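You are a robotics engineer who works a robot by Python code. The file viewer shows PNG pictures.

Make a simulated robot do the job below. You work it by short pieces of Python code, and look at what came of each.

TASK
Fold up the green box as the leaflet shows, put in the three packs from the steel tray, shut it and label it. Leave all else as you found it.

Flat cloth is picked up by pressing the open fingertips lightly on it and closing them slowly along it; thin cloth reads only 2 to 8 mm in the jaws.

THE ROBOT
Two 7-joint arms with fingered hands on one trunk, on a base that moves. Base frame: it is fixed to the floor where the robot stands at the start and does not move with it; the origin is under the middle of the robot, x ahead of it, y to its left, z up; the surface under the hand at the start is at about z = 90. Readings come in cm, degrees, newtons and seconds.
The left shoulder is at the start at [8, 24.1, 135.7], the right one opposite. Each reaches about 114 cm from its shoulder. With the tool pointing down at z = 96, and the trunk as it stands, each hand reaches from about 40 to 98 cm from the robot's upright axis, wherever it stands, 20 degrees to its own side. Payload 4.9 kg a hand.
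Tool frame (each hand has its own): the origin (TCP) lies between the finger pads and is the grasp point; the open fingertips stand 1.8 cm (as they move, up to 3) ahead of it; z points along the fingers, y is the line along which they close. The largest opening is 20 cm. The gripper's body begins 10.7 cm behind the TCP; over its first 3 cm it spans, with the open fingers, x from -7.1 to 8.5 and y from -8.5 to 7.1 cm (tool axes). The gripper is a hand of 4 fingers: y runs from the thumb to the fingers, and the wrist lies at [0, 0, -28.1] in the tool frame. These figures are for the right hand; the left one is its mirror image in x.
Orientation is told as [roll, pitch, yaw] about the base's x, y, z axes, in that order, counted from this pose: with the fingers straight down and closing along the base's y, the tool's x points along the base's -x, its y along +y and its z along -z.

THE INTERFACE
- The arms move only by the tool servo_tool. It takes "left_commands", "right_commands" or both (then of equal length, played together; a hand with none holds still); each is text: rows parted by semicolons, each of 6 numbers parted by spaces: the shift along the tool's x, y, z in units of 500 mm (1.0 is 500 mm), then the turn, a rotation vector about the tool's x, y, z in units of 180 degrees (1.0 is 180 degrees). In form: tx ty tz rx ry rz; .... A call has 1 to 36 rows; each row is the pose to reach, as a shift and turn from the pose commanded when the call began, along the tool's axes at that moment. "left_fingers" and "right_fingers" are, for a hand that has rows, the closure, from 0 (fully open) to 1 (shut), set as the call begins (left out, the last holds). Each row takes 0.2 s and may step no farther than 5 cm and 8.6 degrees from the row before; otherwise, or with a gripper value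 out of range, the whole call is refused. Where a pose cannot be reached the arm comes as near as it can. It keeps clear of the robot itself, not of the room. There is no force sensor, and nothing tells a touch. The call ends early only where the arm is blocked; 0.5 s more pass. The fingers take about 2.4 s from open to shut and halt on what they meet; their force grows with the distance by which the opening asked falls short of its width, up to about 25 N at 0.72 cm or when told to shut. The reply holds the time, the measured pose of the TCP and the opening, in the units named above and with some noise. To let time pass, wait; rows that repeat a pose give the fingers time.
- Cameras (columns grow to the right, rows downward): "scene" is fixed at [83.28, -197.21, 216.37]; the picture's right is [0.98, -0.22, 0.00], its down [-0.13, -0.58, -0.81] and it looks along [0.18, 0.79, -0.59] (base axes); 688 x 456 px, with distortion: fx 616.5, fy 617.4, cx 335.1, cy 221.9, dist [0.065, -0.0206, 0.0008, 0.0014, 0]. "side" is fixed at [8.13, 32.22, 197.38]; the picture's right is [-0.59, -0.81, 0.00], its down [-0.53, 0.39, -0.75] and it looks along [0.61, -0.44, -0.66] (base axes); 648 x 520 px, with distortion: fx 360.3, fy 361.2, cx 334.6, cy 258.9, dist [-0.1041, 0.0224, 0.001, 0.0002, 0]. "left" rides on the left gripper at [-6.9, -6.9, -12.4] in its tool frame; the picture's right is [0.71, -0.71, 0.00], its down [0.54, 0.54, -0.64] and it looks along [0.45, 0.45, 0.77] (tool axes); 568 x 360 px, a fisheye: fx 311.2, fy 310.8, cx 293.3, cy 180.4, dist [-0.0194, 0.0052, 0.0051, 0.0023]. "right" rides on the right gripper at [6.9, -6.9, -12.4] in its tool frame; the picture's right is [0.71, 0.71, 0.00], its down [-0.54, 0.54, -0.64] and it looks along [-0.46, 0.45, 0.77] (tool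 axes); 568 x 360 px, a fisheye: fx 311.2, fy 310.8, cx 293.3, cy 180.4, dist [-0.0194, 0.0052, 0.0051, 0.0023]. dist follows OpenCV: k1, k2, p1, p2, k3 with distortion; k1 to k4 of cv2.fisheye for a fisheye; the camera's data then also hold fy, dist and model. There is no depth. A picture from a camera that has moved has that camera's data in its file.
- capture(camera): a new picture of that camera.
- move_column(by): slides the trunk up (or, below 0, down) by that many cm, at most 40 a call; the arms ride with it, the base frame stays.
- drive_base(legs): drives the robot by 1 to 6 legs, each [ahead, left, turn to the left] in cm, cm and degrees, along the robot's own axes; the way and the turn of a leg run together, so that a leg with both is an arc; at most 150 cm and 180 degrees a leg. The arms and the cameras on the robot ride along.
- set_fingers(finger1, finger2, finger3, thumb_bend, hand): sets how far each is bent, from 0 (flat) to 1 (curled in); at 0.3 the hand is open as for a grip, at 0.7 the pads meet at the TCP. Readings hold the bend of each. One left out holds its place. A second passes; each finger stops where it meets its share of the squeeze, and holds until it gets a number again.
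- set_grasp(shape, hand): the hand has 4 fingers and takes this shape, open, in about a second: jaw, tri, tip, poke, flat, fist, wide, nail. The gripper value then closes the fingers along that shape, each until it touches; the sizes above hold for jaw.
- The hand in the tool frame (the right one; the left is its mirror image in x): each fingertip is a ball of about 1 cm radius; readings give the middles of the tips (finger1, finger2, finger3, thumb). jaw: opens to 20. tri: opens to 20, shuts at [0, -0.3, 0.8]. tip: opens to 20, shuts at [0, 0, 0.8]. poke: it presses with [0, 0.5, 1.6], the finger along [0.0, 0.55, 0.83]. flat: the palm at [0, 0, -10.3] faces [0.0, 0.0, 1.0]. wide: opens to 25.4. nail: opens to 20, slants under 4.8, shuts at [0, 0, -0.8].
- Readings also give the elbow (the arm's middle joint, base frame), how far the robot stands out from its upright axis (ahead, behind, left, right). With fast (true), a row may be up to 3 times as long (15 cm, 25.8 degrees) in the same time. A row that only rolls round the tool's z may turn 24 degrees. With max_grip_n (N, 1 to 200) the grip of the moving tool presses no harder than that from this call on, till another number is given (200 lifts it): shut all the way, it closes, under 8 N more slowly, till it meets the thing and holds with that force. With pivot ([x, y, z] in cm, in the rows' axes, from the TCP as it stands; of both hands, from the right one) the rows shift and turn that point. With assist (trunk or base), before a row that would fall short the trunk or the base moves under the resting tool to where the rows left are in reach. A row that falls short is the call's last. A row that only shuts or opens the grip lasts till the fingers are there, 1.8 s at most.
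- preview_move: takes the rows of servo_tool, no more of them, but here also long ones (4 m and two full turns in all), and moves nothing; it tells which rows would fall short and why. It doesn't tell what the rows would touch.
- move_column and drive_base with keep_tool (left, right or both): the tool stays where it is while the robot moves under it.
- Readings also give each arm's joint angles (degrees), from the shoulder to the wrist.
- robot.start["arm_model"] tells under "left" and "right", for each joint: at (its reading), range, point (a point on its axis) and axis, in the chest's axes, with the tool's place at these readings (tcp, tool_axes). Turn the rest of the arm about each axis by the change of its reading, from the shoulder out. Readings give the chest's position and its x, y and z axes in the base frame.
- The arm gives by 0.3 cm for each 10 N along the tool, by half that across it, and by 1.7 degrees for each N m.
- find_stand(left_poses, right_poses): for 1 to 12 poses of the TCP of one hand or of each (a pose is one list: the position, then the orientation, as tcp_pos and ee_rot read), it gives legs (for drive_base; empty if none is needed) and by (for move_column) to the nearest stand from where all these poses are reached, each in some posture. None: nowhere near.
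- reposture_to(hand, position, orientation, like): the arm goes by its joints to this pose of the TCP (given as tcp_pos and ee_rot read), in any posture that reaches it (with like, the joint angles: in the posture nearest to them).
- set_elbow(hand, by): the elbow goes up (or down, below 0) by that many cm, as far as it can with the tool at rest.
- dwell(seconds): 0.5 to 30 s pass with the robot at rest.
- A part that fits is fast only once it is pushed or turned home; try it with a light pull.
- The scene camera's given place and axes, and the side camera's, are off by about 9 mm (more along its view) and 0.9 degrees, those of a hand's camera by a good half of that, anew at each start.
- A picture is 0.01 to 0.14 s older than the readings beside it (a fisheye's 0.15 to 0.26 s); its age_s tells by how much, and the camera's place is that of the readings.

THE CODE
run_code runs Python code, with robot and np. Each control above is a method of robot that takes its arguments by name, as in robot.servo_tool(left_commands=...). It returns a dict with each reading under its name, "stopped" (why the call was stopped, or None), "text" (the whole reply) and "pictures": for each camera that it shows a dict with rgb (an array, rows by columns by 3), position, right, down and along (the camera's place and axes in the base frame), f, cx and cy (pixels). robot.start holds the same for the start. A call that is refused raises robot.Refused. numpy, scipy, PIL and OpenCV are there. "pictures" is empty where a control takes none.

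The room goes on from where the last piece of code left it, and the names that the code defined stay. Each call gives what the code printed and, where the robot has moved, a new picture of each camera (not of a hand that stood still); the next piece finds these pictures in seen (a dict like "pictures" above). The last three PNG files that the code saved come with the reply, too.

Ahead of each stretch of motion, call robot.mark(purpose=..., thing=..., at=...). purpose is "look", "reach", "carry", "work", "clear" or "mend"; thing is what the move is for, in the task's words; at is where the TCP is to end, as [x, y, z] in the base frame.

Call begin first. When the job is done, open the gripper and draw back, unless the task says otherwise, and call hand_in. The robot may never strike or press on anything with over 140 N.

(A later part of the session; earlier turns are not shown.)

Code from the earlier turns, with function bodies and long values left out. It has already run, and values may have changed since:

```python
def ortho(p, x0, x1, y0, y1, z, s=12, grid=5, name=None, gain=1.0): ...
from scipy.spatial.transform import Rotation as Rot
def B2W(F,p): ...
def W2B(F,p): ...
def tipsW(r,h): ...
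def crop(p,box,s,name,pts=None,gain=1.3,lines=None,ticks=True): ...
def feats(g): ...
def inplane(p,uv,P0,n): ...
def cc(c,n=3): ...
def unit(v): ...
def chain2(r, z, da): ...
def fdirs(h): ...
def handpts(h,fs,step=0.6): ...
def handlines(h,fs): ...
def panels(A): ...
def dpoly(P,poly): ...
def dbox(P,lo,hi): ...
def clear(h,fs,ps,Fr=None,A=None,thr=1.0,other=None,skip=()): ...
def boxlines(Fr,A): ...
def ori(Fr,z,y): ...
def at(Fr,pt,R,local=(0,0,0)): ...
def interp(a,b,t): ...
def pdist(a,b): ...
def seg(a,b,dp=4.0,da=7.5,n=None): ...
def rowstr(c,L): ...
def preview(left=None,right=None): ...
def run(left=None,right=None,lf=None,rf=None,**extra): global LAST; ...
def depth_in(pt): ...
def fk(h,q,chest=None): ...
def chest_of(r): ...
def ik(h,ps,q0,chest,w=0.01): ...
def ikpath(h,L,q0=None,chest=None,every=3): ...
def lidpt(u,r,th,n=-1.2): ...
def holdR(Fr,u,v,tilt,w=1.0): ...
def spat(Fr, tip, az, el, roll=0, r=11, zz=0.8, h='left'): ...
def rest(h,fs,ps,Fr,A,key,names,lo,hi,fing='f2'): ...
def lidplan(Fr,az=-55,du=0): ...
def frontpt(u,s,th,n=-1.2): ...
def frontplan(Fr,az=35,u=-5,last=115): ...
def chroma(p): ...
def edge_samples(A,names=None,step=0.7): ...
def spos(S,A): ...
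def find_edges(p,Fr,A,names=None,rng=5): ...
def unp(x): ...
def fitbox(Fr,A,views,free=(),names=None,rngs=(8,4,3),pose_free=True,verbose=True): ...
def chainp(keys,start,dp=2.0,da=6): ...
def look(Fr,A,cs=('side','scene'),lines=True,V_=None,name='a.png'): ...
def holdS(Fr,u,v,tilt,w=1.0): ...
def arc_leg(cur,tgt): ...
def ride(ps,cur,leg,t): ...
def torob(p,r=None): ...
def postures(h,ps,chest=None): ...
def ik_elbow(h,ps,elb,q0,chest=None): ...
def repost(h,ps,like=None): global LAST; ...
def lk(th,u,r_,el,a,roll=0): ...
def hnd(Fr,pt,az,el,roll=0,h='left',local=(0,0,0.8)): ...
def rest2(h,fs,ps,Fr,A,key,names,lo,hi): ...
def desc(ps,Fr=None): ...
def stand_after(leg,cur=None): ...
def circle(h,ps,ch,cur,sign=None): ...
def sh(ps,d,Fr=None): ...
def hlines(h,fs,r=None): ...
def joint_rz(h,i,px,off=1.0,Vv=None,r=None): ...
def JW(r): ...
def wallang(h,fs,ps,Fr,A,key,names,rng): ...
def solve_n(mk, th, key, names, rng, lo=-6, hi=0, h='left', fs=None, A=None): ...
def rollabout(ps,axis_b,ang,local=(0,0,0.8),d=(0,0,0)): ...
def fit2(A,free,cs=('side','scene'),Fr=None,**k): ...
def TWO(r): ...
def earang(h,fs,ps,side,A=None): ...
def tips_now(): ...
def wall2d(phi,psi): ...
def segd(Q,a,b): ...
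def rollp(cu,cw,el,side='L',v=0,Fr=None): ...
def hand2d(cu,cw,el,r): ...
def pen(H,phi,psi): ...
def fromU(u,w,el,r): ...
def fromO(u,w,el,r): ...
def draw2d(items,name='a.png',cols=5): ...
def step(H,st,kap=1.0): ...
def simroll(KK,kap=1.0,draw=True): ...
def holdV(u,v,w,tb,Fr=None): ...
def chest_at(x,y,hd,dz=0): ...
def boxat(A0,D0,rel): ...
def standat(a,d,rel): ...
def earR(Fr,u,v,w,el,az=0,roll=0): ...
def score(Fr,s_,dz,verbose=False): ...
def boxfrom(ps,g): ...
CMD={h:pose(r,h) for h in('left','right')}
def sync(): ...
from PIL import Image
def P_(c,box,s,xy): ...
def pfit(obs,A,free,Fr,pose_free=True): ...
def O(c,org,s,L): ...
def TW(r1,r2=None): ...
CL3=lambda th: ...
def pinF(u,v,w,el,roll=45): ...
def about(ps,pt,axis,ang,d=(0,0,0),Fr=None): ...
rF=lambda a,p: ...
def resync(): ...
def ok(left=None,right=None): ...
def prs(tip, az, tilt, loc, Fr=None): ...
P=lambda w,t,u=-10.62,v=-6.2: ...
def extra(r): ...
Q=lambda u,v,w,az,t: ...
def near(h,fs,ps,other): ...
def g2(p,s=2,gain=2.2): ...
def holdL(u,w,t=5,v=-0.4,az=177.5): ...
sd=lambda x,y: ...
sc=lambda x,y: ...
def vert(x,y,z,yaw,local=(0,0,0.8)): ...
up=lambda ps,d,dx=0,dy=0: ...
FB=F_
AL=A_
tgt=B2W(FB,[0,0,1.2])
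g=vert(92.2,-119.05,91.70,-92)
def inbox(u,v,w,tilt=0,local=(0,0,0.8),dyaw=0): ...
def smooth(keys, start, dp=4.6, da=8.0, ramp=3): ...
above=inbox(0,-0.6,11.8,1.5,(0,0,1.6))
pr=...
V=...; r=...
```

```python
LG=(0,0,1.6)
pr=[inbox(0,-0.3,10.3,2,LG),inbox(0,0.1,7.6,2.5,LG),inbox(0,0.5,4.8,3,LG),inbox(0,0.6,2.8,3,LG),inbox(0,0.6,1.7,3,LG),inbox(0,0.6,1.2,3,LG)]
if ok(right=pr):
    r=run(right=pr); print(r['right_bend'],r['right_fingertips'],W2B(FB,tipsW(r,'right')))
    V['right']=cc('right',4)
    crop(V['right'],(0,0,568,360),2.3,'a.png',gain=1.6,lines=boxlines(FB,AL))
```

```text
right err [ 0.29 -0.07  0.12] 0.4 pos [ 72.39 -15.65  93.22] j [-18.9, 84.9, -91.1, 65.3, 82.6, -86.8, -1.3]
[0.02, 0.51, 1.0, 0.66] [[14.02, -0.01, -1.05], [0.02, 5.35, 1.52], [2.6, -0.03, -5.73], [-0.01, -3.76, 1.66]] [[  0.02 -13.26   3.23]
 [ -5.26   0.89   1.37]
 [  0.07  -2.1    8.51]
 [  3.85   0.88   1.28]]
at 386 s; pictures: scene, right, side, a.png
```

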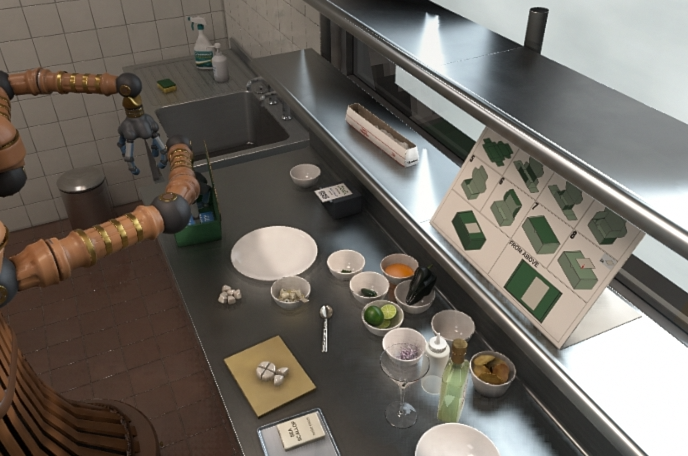

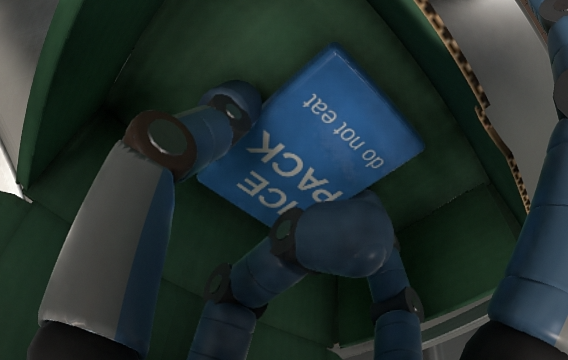

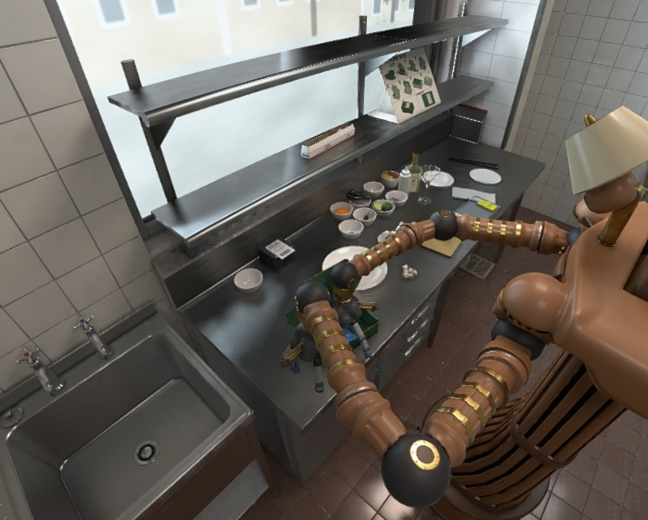

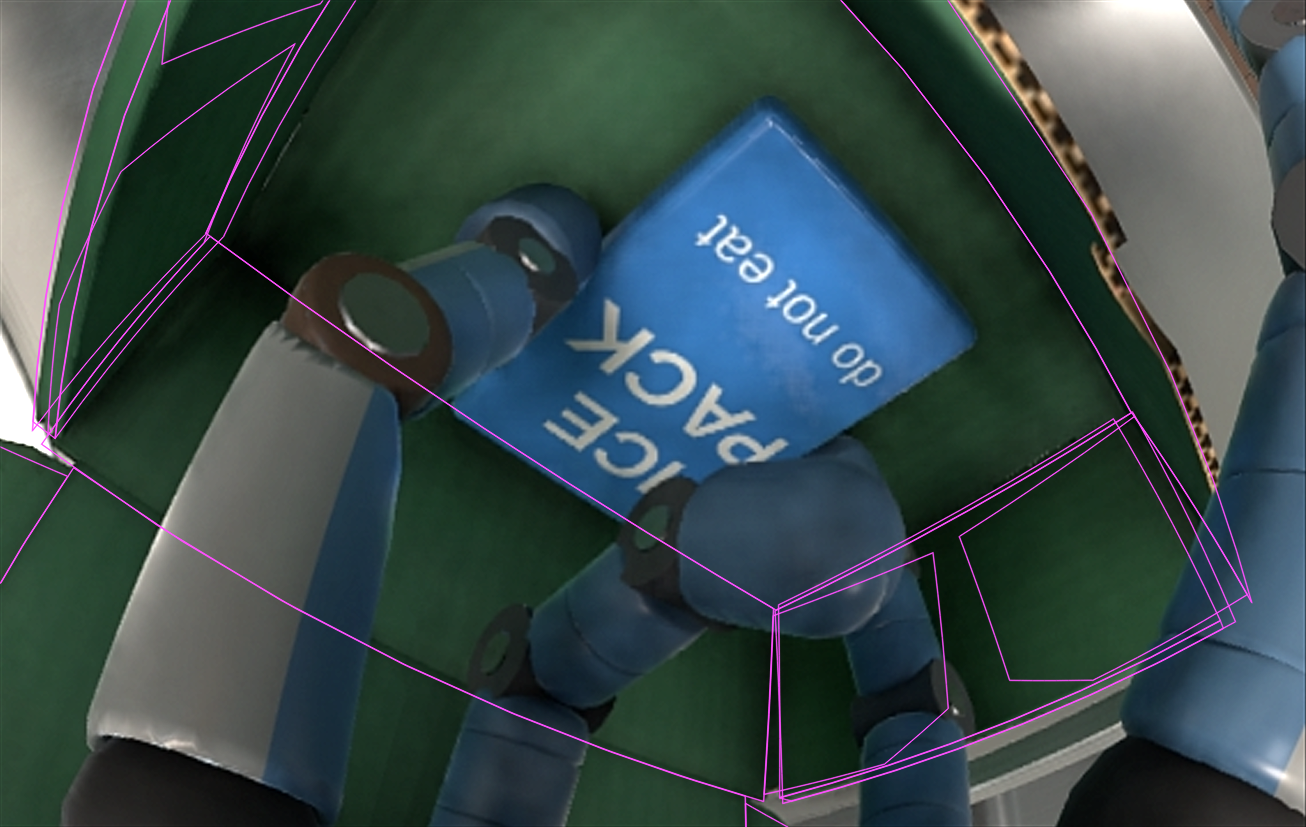

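```python
robot.mark(purpose='clear',thing='blue pack',at=list(map(float,inbox(0,-0.6,11.5)[0])))
r=robot.set_fingers(finger2=0.51,thumb_bend=0.54,hand='right'); LAST=r; print(r['right_bend'],r['right_fingertips'])
V['right']=cc('right',3); crop(V['right'],(0,0,568,360),1.5,'b.png',gain=1.6)
pre=vert(92.3,-107.6,99.5,8)
pr=smooth([inbox(0,0.2,6,2.5),inbox(0.5,-0.8,10.8,1.5),inbox(8,-2,12.3,0),vert(77,-60,103.5,5),vert(89,-100,102,7.5),pre],CMD['right'])
print(len(pr),[c_ for c_ in [clear('right',[(14,-1.05,-26),JW(5.7),JW(1.2),JW(5)],p,FB,AL,0.5) for p in pr] if c_])
if ok(right=pr):
    robot.mark(purpose='reach',thing='cream pack on the steel tray',at=[92.3,-107.4,92.5])
    r=run(right=pr); print(r['right_bend'],r['right_fingertips'])
    V={c:cc(c,5) for c in('side','scene','left','right')}
    ortho(V['right'],78,104,-130,-96,91.8,s=30,grid=2,name='a.png',gain=1.2)
```

```text
[0.02, 0.49, 1.0, 0.58] [[14.02, -0.01, -1.05], [-0.04, 6.1, 1.15], [2.6, -0.03, -5.73], [-0.03, -4.93, 1.39]]
28 []
right err [-0.1  -0.03  0.13] 0.4 pos [  92.2  -107.63  100.43] j [72.4, 86.3, -85.1, 87.9, 85.9, -94.7, -75.0]
[0.02, 0.51, 1.0, 0.54] [[14.02, -0.01, -1.05], [0.05, 5.7, 0.83], [2.6, -0.03, -5.73], [0.03, -4.95, 0.79]]
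at 394 s; pictures: scene, right, side, b.png, a.png
```

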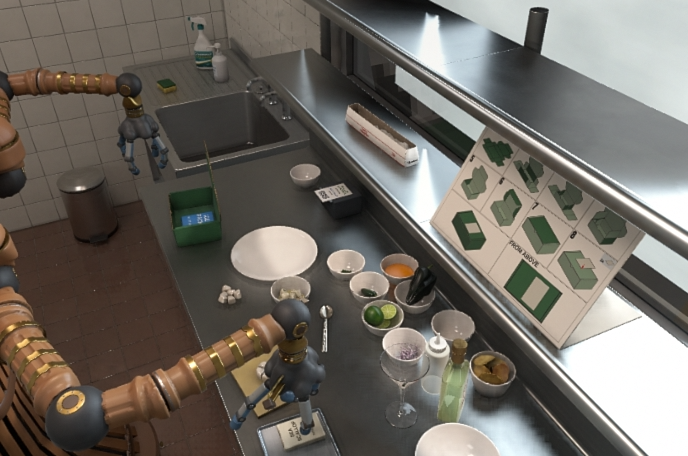

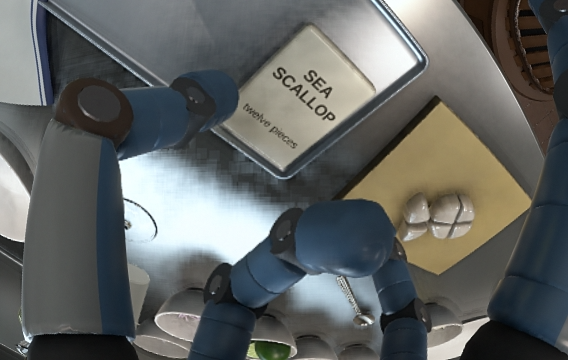

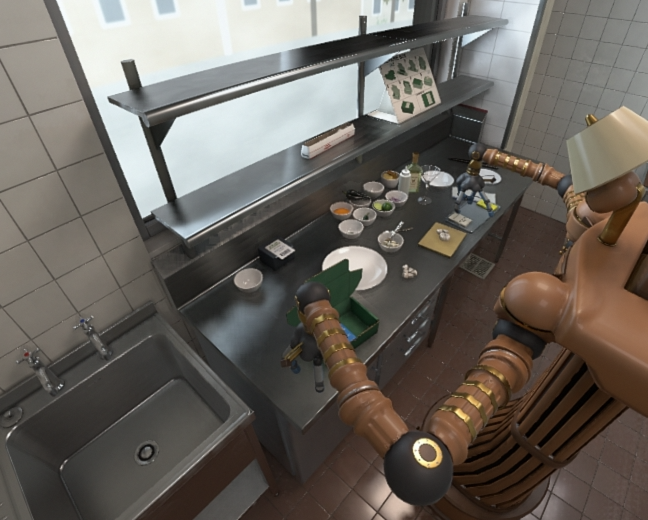

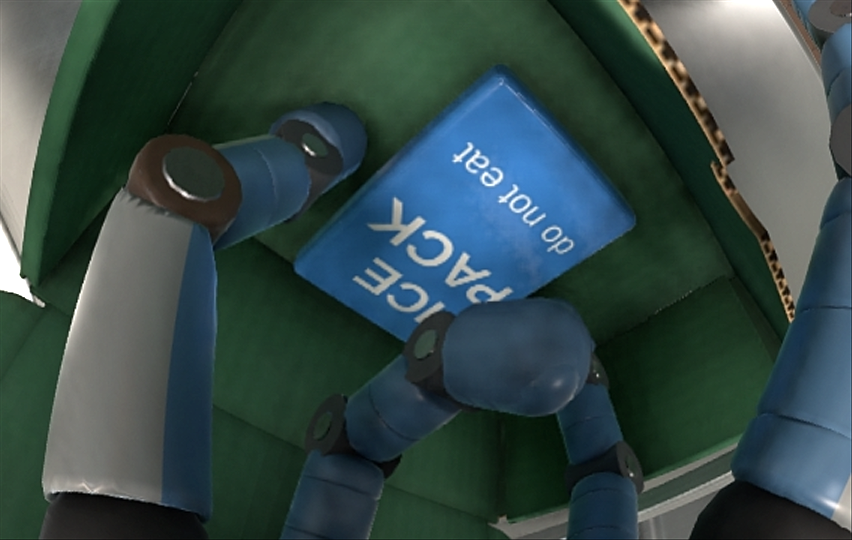

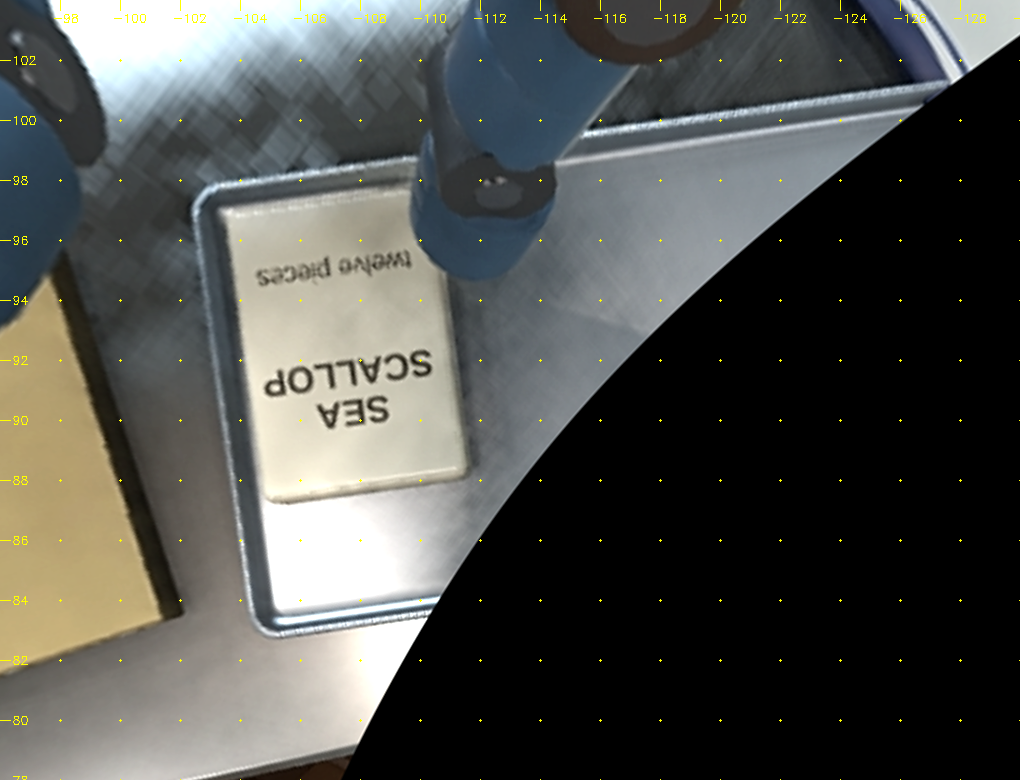

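```python
yw=7.8; cpk=np.array([92.6,-107.5]); ey=np.array([-np.sin(np.radians(yw)),np.cos(np.radians(yw))])
def tipat(d,z): 
    p=cpk+ey*(3.35+1.25-d); return vert(p[0],p[1],z,yw,(0,5.7,0.83))
pr=[interp(CMD['right'],tipat(0,92.6),f_) for f_ in(0.2,0.55,0.85)]+[tipat(*a) for a in[(0,92.6),(0.5,92.52),(1.0,92.35),(1.5,92.05),(2.0,91.8),(2.3,91.72)]]
if ok(right=pr):
    r=run(right=pr); print(r['right_fingertips'],tipsW(r,'right'))
    V['right']=cc('right',5)
    ortho(V['right'],80,102,-120,-98,91.8,s=30,grid=2,name='a.png',gain=1.2)
```

```text
right err [ 0.04 -0.03  0.18] 0.3 pos [  93.1  -110.9    92.73] j [72.4, 81.6, -89.0, 82.2, 81.4, -89.7, -80.4]
[[14.02, -0.01, -1.05], [0.05, 5.7, 0.83], [2.6, -0.03, -5.73], [0.03, -4.95, 0.79]] [[  79.2  -112.76   93.78]
 [  92.3  -105.26   91.88]
 [  90.52 -111.25   98.46]
 [  93.73 -115.81   91.96]]
at 397 s; pictures: scene, right, side, a.png
```

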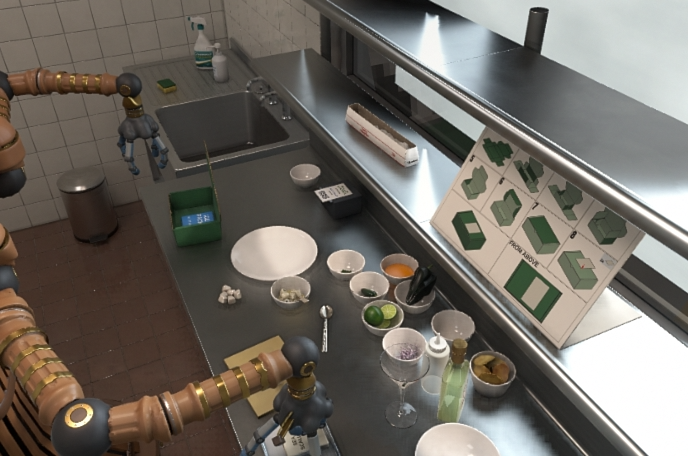

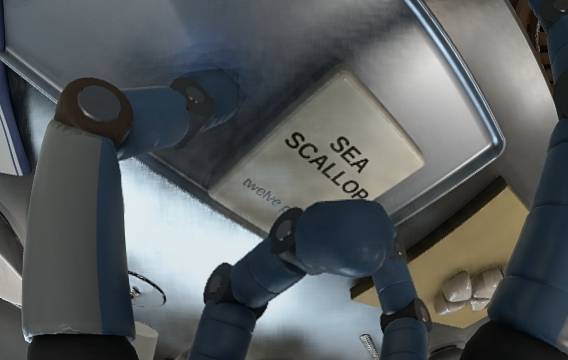

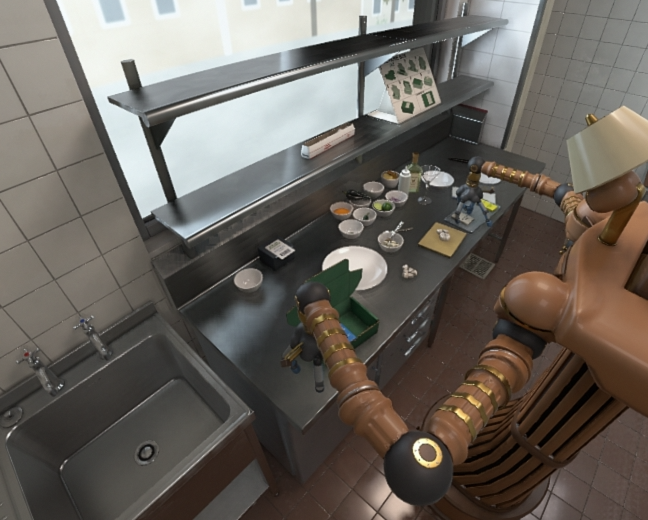

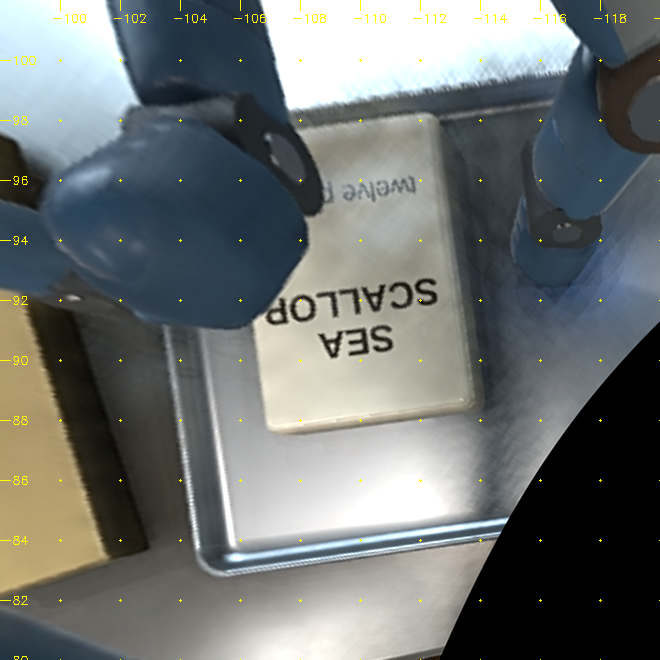

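```python
g=tipat(2.3,91.52)
if ok(right=[g]):
    r=run(right=[g]); print(tipsW(r,'right'))
    r=robot.set_fingers(finger2=0.7,thumb_bend=0.7,hand='right'); LAST=r; print(r['right_bend'],r['right_fingertips'],tipsW(r,'right'))
    V['right']=cc('right',4)
    Image.fromarray(g2(V['right'],2,1.2)).save('a.png')
```

```text
right err [ 0.03  0.04 -0.01] 0.3 pos [  93.09 -110.83   92.34] j [72.4, 81.4, -89.0, 82.2, 81.2, -89.6, -80.4]
[[  79.19 -112.69   93.39]
 [  92.33 -105.09   91.52]
 [  90.51 -111.18   98.07]
 [  93.72 -115.74   91.57]]
[0.02, 0.52, 1.0, 0.63] [[14.02, -0.01, -1.05], [0.08, 5.31, 1.23], [2.6, -0.03, -5.73], [0.0, -3.48, 1.12]] [[  79.25 -112.65   93.7 ]
 [  92.38 -105.55   91.45]
 [  90.57 -111.19   98.4 ]
 [  93.61 -114.26   91.54]]
at 398 s; pictures: scene, right, side, a.png
```

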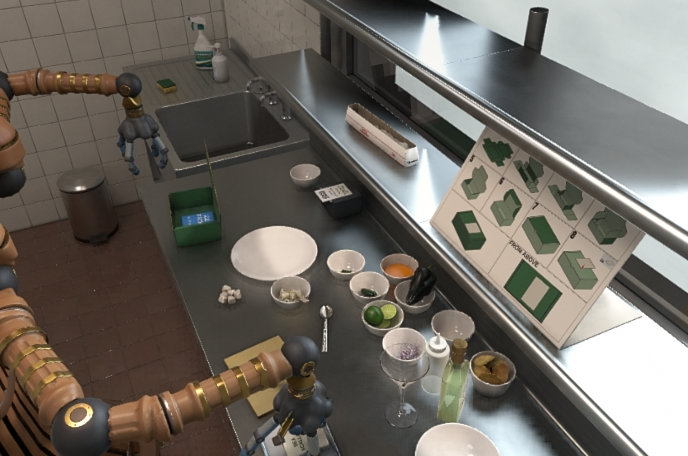

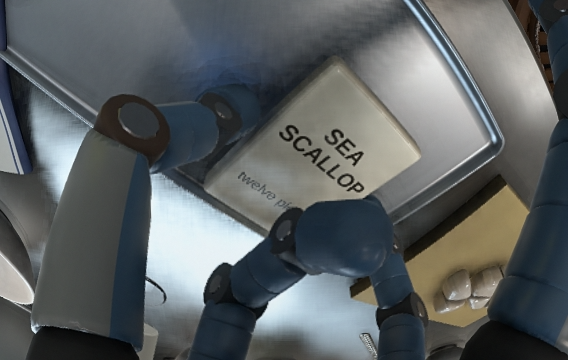

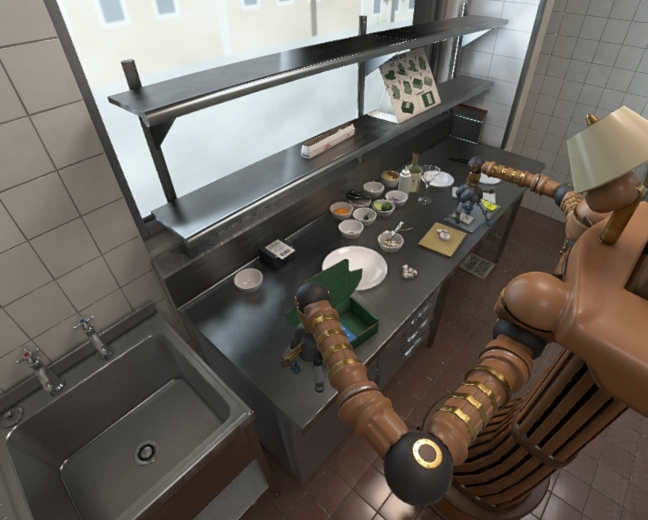

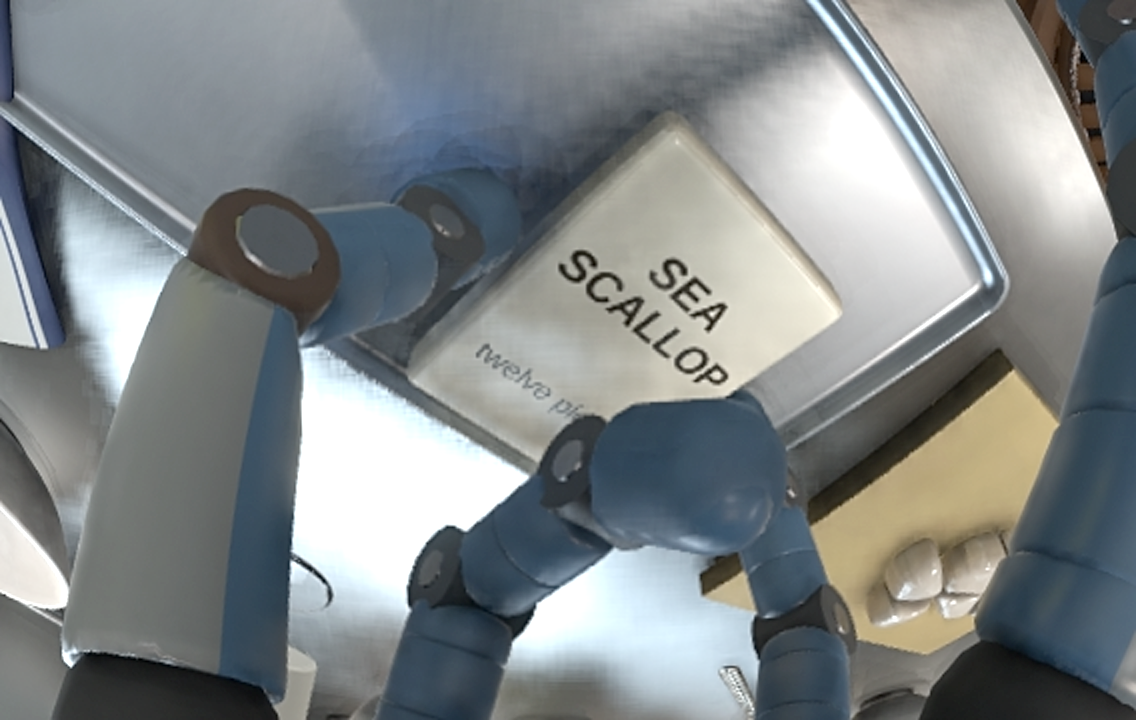

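```python
robot.mark(purpose='carry',thing='cream pack into the green box',at=list(map(float,B2W(FB,[0,0.6,4.2]))))
pr=[up(g,0.35),up(g,0.6),up(g,1.1),up(g,2.0),up(g,3.6)]
if ok(right=pr):
    r=run(right=pr); print(r['right_bend'],r['right_fingertips'])
    V['right']=cc('right',4)
    Image.fromarray(g2(V['right'],2,1.2)).save('a.png')
```

```text
right err [-0.02  0.2   0.02] 0.2 pos [  93.04 -110.67   95.97] j [72.6, 83.9, -87.6, 83.2, 83.4, -91.5, -79.8]
[0.02, 0.5, 1.0, 0.7] [[14.02, -0.01, -1.05], [0.02, 5.68, 1.35], [2.6, -0.03, -5.73], [-0.1, -2.84, 1.51]]
at 400 s; pictures: scene, right, side, a.png
```

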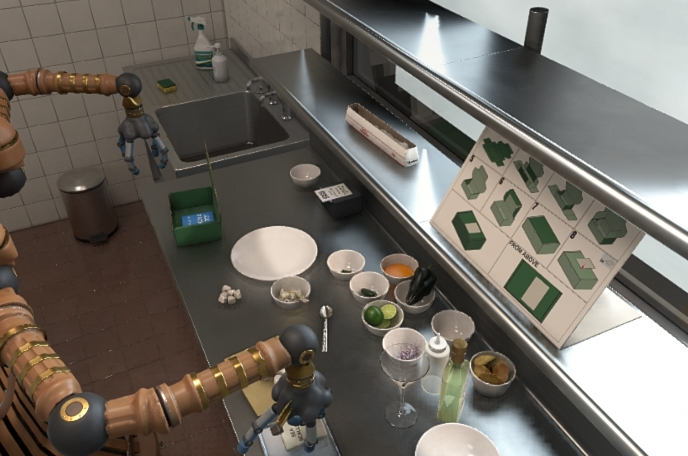

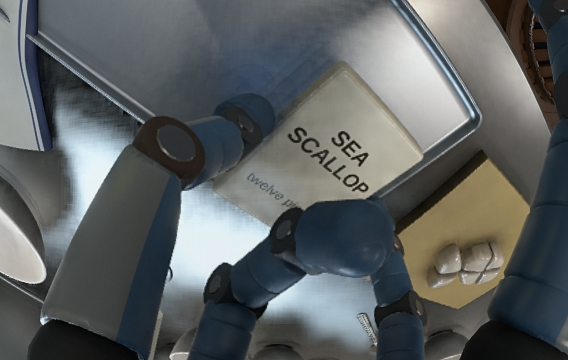

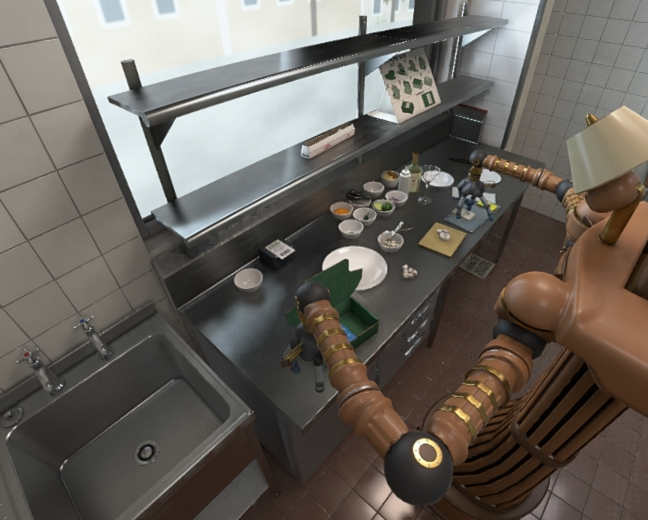

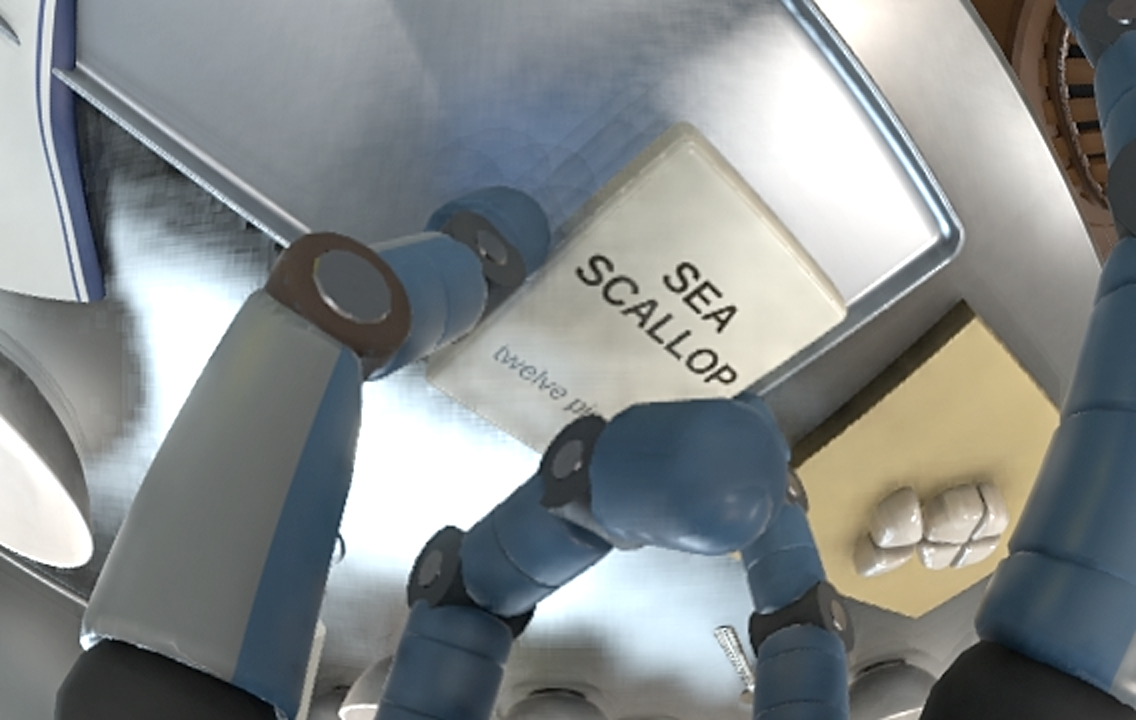

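```python
F_,A_=fit2(AL,('lid',),rngs=(3,2)); 
LG=(0,0,1.43)
pr=smooth([vert(91.5,-107,101.3,7.5),vert(86,-92,103.5,7),vert(76,-60,104,5),inbox(16,-1.8,12.6,0,LG),inbox(1.5,-0.6,11.6,1.5,LG),inbox(0.7,0.2,7.5,2.5,LG),inbox(0.7,0.6,4.2,3,LG)],CMD['right'])+[inbox(0.7,0.6,3.2,3,LG),inbox(0.7,0.6,2.7,3,LG)]
print(len(pr),[c_ for c_ in [clear('right',[(14,-1.05,-26),JW(5.3),JW(1.2),JW(3)],p,FB,AL,0.5) for p in pr] if c_])
if ok(right=pr):
    r=run(right=pr); print(r['right_bend'],r['right_fingertips'],W2B(FB,tipsW(r,'right')))
    V={c:cc(c,4) for c in('side','scene','left','right')}
    crop(V['right'],(0,0,568,360),2.3,'a.png',gain=1.6,lines=boxlines(FB,AL))
```

```text
fit [206, 342] med 0.52 [ 71.68 -15.62   3.36] {'lid': np.float64(7.5)}
31 []
right err [0.17 0.04 0.06] 0.3 pos [ 72.32 -16.24  94.49] j [-17.6, 86.4, -91.5, 67.3, 84.1, -86.9, -0.7]
[0.02, 0.5, 1.0, 0.7] [[14.02, -0.01, -1.05], [0.02, 5.68, 1.35], [2.6, -0.03, -5.73], [-0.1, -2.84, 1.51]] [[  0.64 -13.36   4.55]
 [ -5.01   0.76   2.84]
 [  0.69  -2.18   9.79]
 [  3.51   0.86   2.69]]
at 407 s; pictures: scene, right, side, a.png
```

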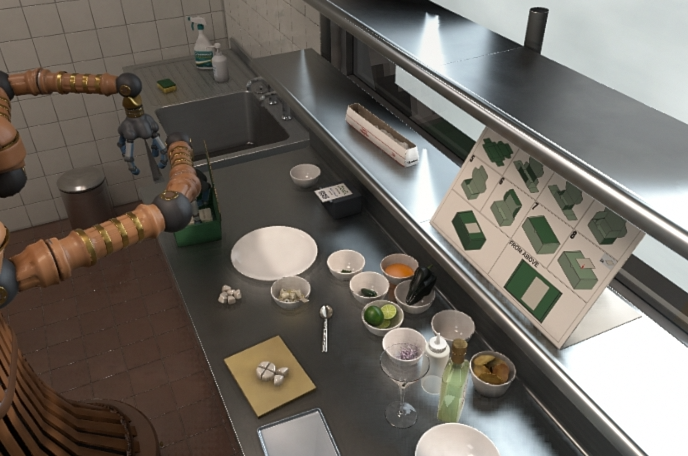

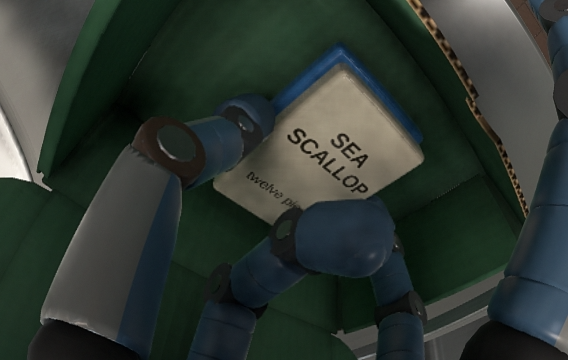

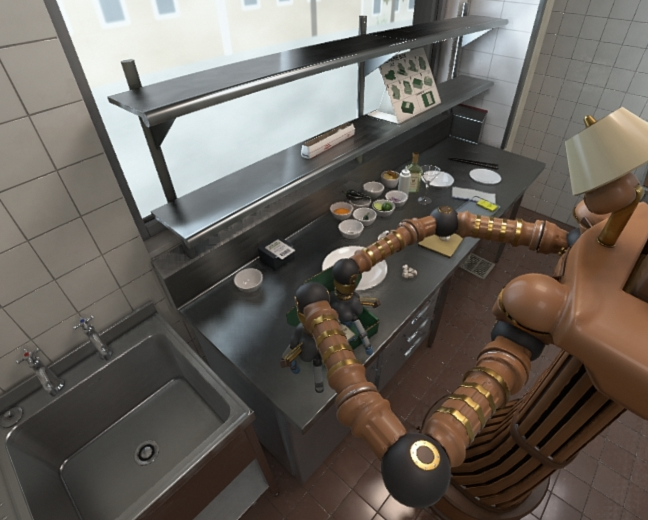

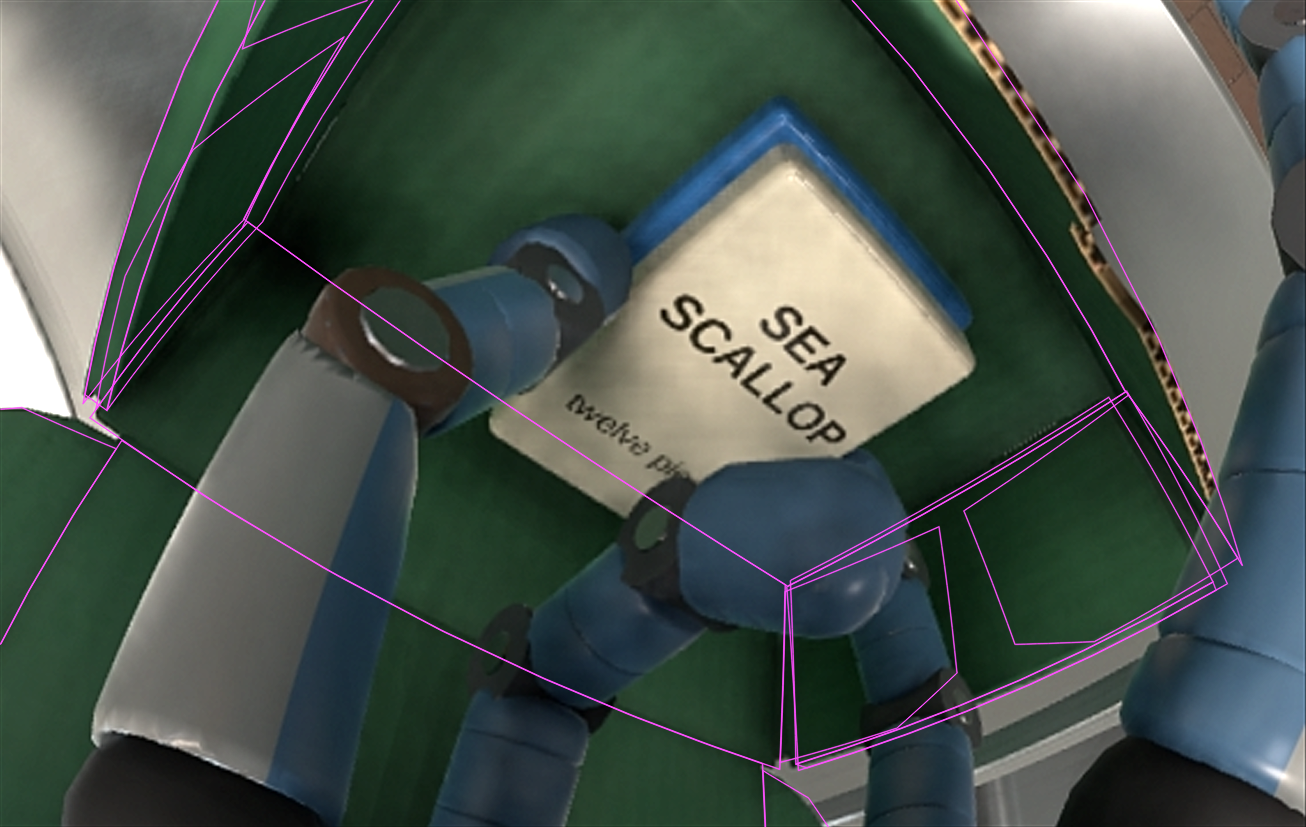

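```python
robot.mark(purpose='clear',thing='cream pack',at=list(map(float,inbox(0.7,-0.6,11.5)[0])))
r=robot.set_fingers(finger2=0.495,thumb_bend=0.575,hand='right'); LAST=r; print(r['right_bend'],r['right_fingertips'])
pre=vert(92.0,-130.2,98.5,4.5)
pr=smooth([inbox(0.7,0.2,6.5,2.5),inbox(1.2,-0.8,10.8,1.5),inbox(8,-2,12.3,0),vert(77,-60,103.5,4),vert(86,-100,103,4.3),vert(91,-124,100.5,4.5),pre],CMD['right'])
print(len(pr),[c_ for c_ in [clear('right',[(14,-1.05,-26),JW(6),JW(1.2),JW(4)],p,FB,AL,0.3) for p in pr] if c_])
if ok(right=pr):
    robot.mark(purpose='reach',thing='yellow pack on the steel tray',at=[92.2,-129.5,92.5])
    r=run(right=pr); print(r['right_bend'],r['right_fingertips'])
    V={c:cc(c,5) for c in('side','scene','left','right')}
    ortho(V['right'],78,104,-146,-116,91.8,s=30,grid=2,name='a.png',gain=1.2)
```

```text
[0.02, 0.47, 1.0, 0.61] [[14.02, -0.01, -1.05], [-0.01, 6.53, 1.12], [2.6, -0.03, -5.73], [0.01, -4.21, 1.31]]
30 []
right err [-0.14 -0.09 -0.03] 0.1 pos [  91.86 -130.29   99.27] j [74.1, 87.4, -85.7, 58.7, 85.5, -92.0, -102.7]
[0.02, 0.49, 1.0, 0.57] [[14.02, -0.01, -1.05], [0.05, 6.21, 0.69], [2.6, -0.03, -5.73], [0.02, -4.18, 0.78]]
at 416 s; pictures: scene, right, side, a.png
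```

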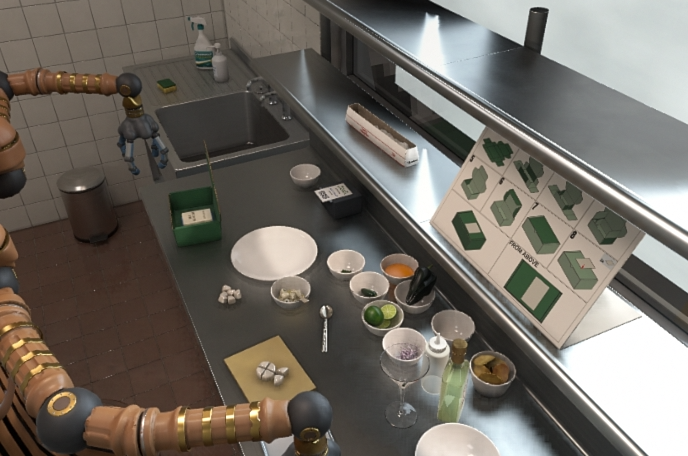

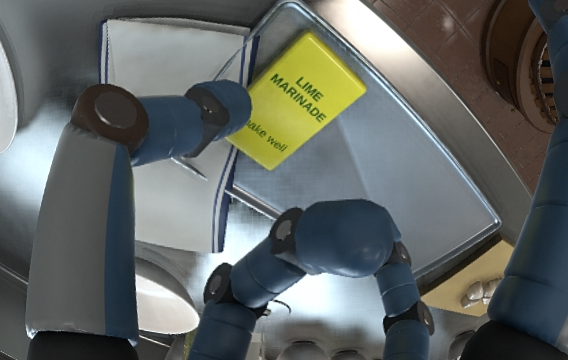

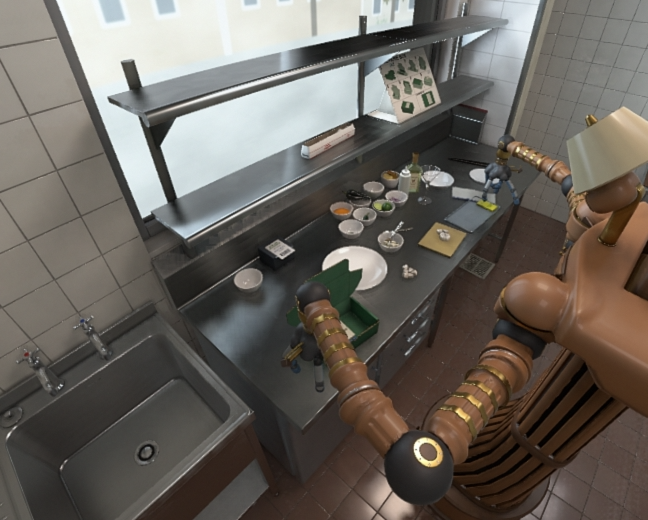

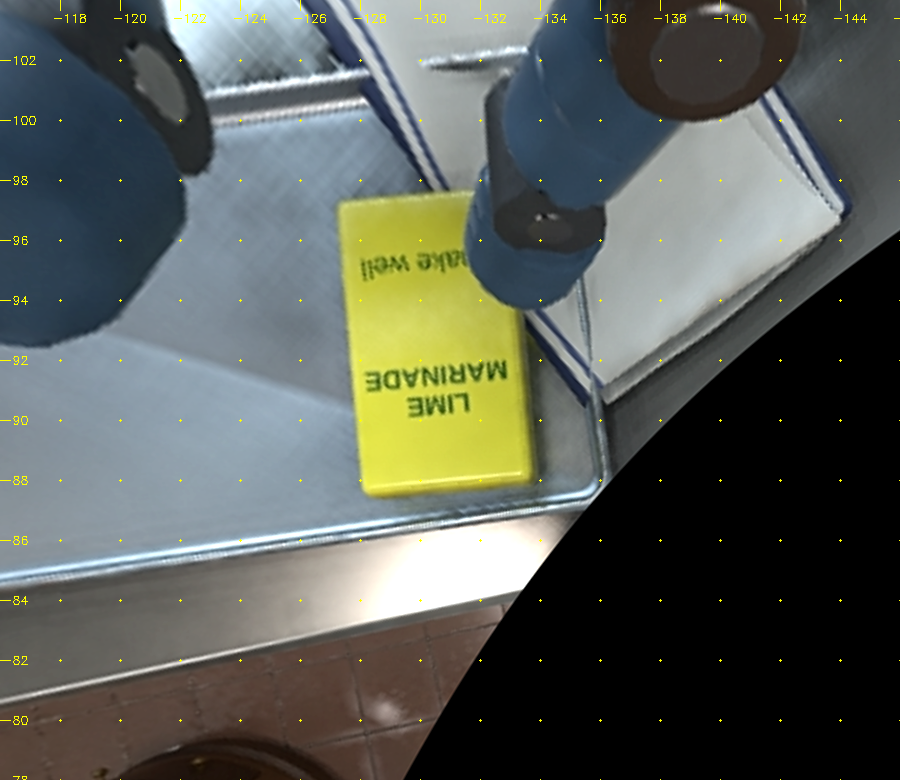

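```python
yw=4.7; cpk=np.array([92.65,-130.55]); ey=np.array([-np.sin(np.radians(yw)),np.cos(np.radians(yw))])
def that(d,z): 
    p=cpk-ey*(2.85+1.3-d); return vert(p[0],p[1],z,yw,(0,-4.18,0.78))
pr=[interp(CMD['right'],that(0,92.4),f_) for f_ in(0.2,0.55,0.85)]+[that(*a) for a in[(0,92.4),(0.6,92.1),(1.2,91.8),(1.7,91.64)]]
g=pr[-1]
if ok(right=pr):
    r=run(right=pr); print(r['right_fingertips'],tipsW(r,'right'))
    r=robot.set_fingers(finger2=0.72,thumb_bend=0.72,hand='right'); LAST=r; print(r['right_bend'],r['right_fingertips'],tipsW(r,'right'))
    V['right']=cc('right',4)
    Image.fromarray(g2(V['right'],2,1.2)).save('a.png')
```

```text
right err [ 0.   -0.05 -0.03] 0.1 pos [  92.51 -128.88   92.39] j [72.9, 82.8, -87.8, 58.1, 82.7, -87.9, -101.9]
[[14.02, -0.01, -1.05], [0.05, 6.21, 0.69], [2.6, -0.03, -5.73], [-0.04, -4.3, 0.74]] [[  78.54 -130.02   93.44]
 [  91.96 -122.69   91.71]
 [  89.92 -129.13   98.12]
 [  92.89 -133.16   91.64]]
[0.02, 0.5, 1.0, 0.65] [[14.02, -0.01, -1.05], [0.04, 5.7, 1.11], [2.6, -0.03, -5.73], [-0.02, -2.49, 1.03]] [[  78.59 -129.96   93.65]
 [  92.06 -123.13   91.54]
 [  89.97 -129.11   98.33]
 [  92.78 -131.29   91.55]]
at 419 s; pictures: scene, right, side, a.png
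```

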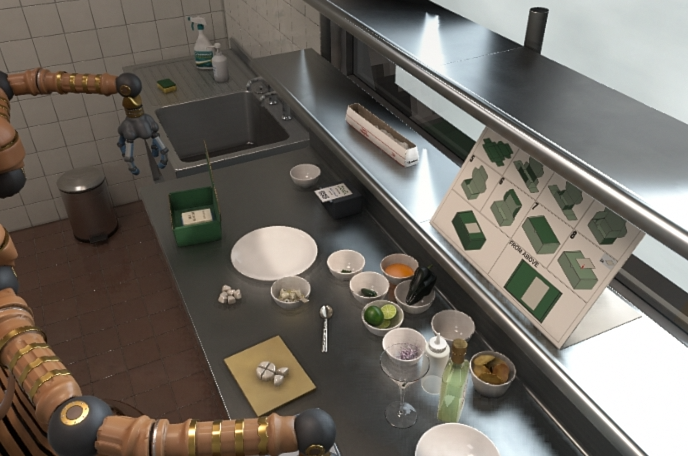

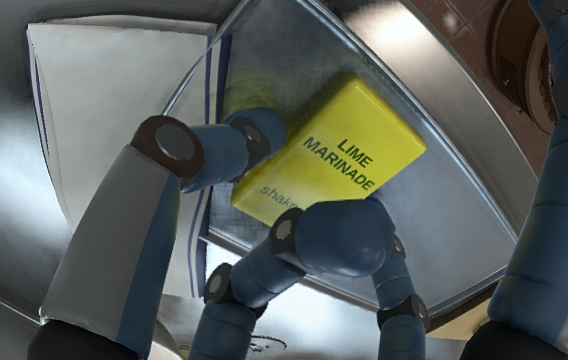

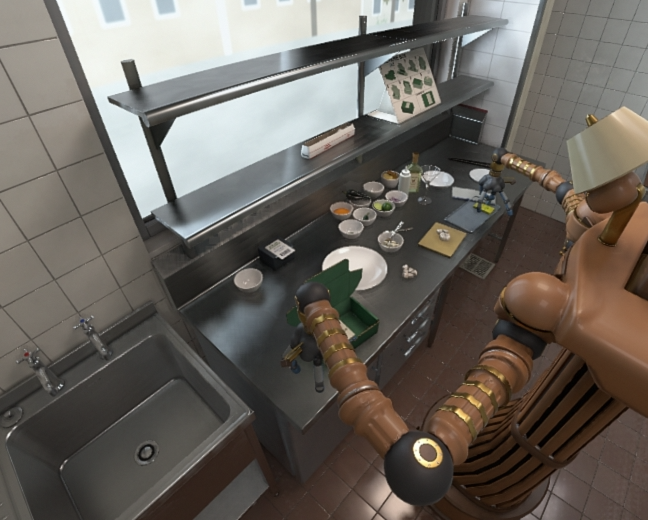

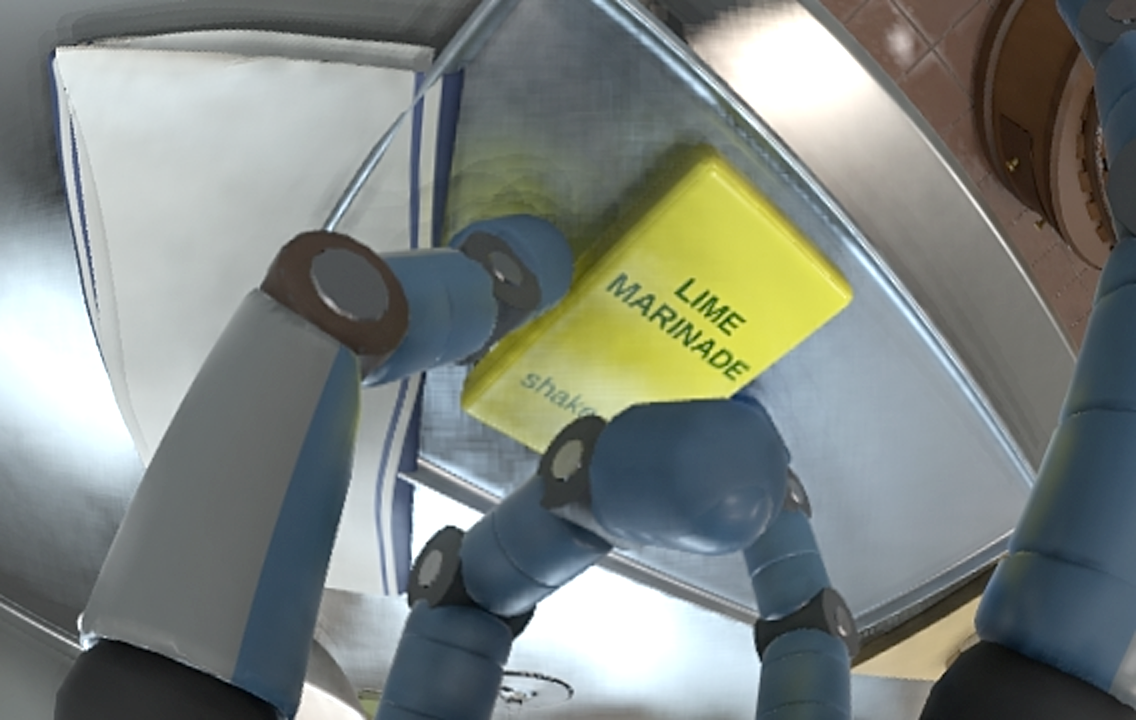

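```python
g2_=up(g,0.55)
if ok(right=[g2_]):
    r=run(right=[g2_]); print(r['right_fingertips'],tipsW(r,'right'))
    t=np.array(r['right_fingertips']); sep=t[1,1]-t[3,1]; print(sep)
    if sep>7.8:
        r=robot.set_fingers(finger2=0.72,thumb_bend=0.76,hand='right'); LAST=r; print(r['right_bend'],r['right_fingertips'],tipsW(r,'right'))
    V['right']=cc('right',4)
    Image.fromarray(g2(V['right'],2,1.2)).save('a.png')
```

```text
right err [ 0.09 -0.12 -0.03] 0.3 pos [  92.6  -128.95   92.94] j [72.8, 83.1, -87.4, 58.0, 82.9, -88.4, -102.0]
[[14.02, -0.01, -1.05], [0.01, 6.43, 1.34], [2.6, -0.03, -5.73], [0.0, -0.94, 0.79]] [[  78.62 -130.06   93.99]
 [  92.09 -122.54   91.62]
 [  90.01 -129.2    98.67]
 [  92.67 -129.88   92.15]]
7.369999999999999
at 420 s; pictures: scene, right, side, a.png
```

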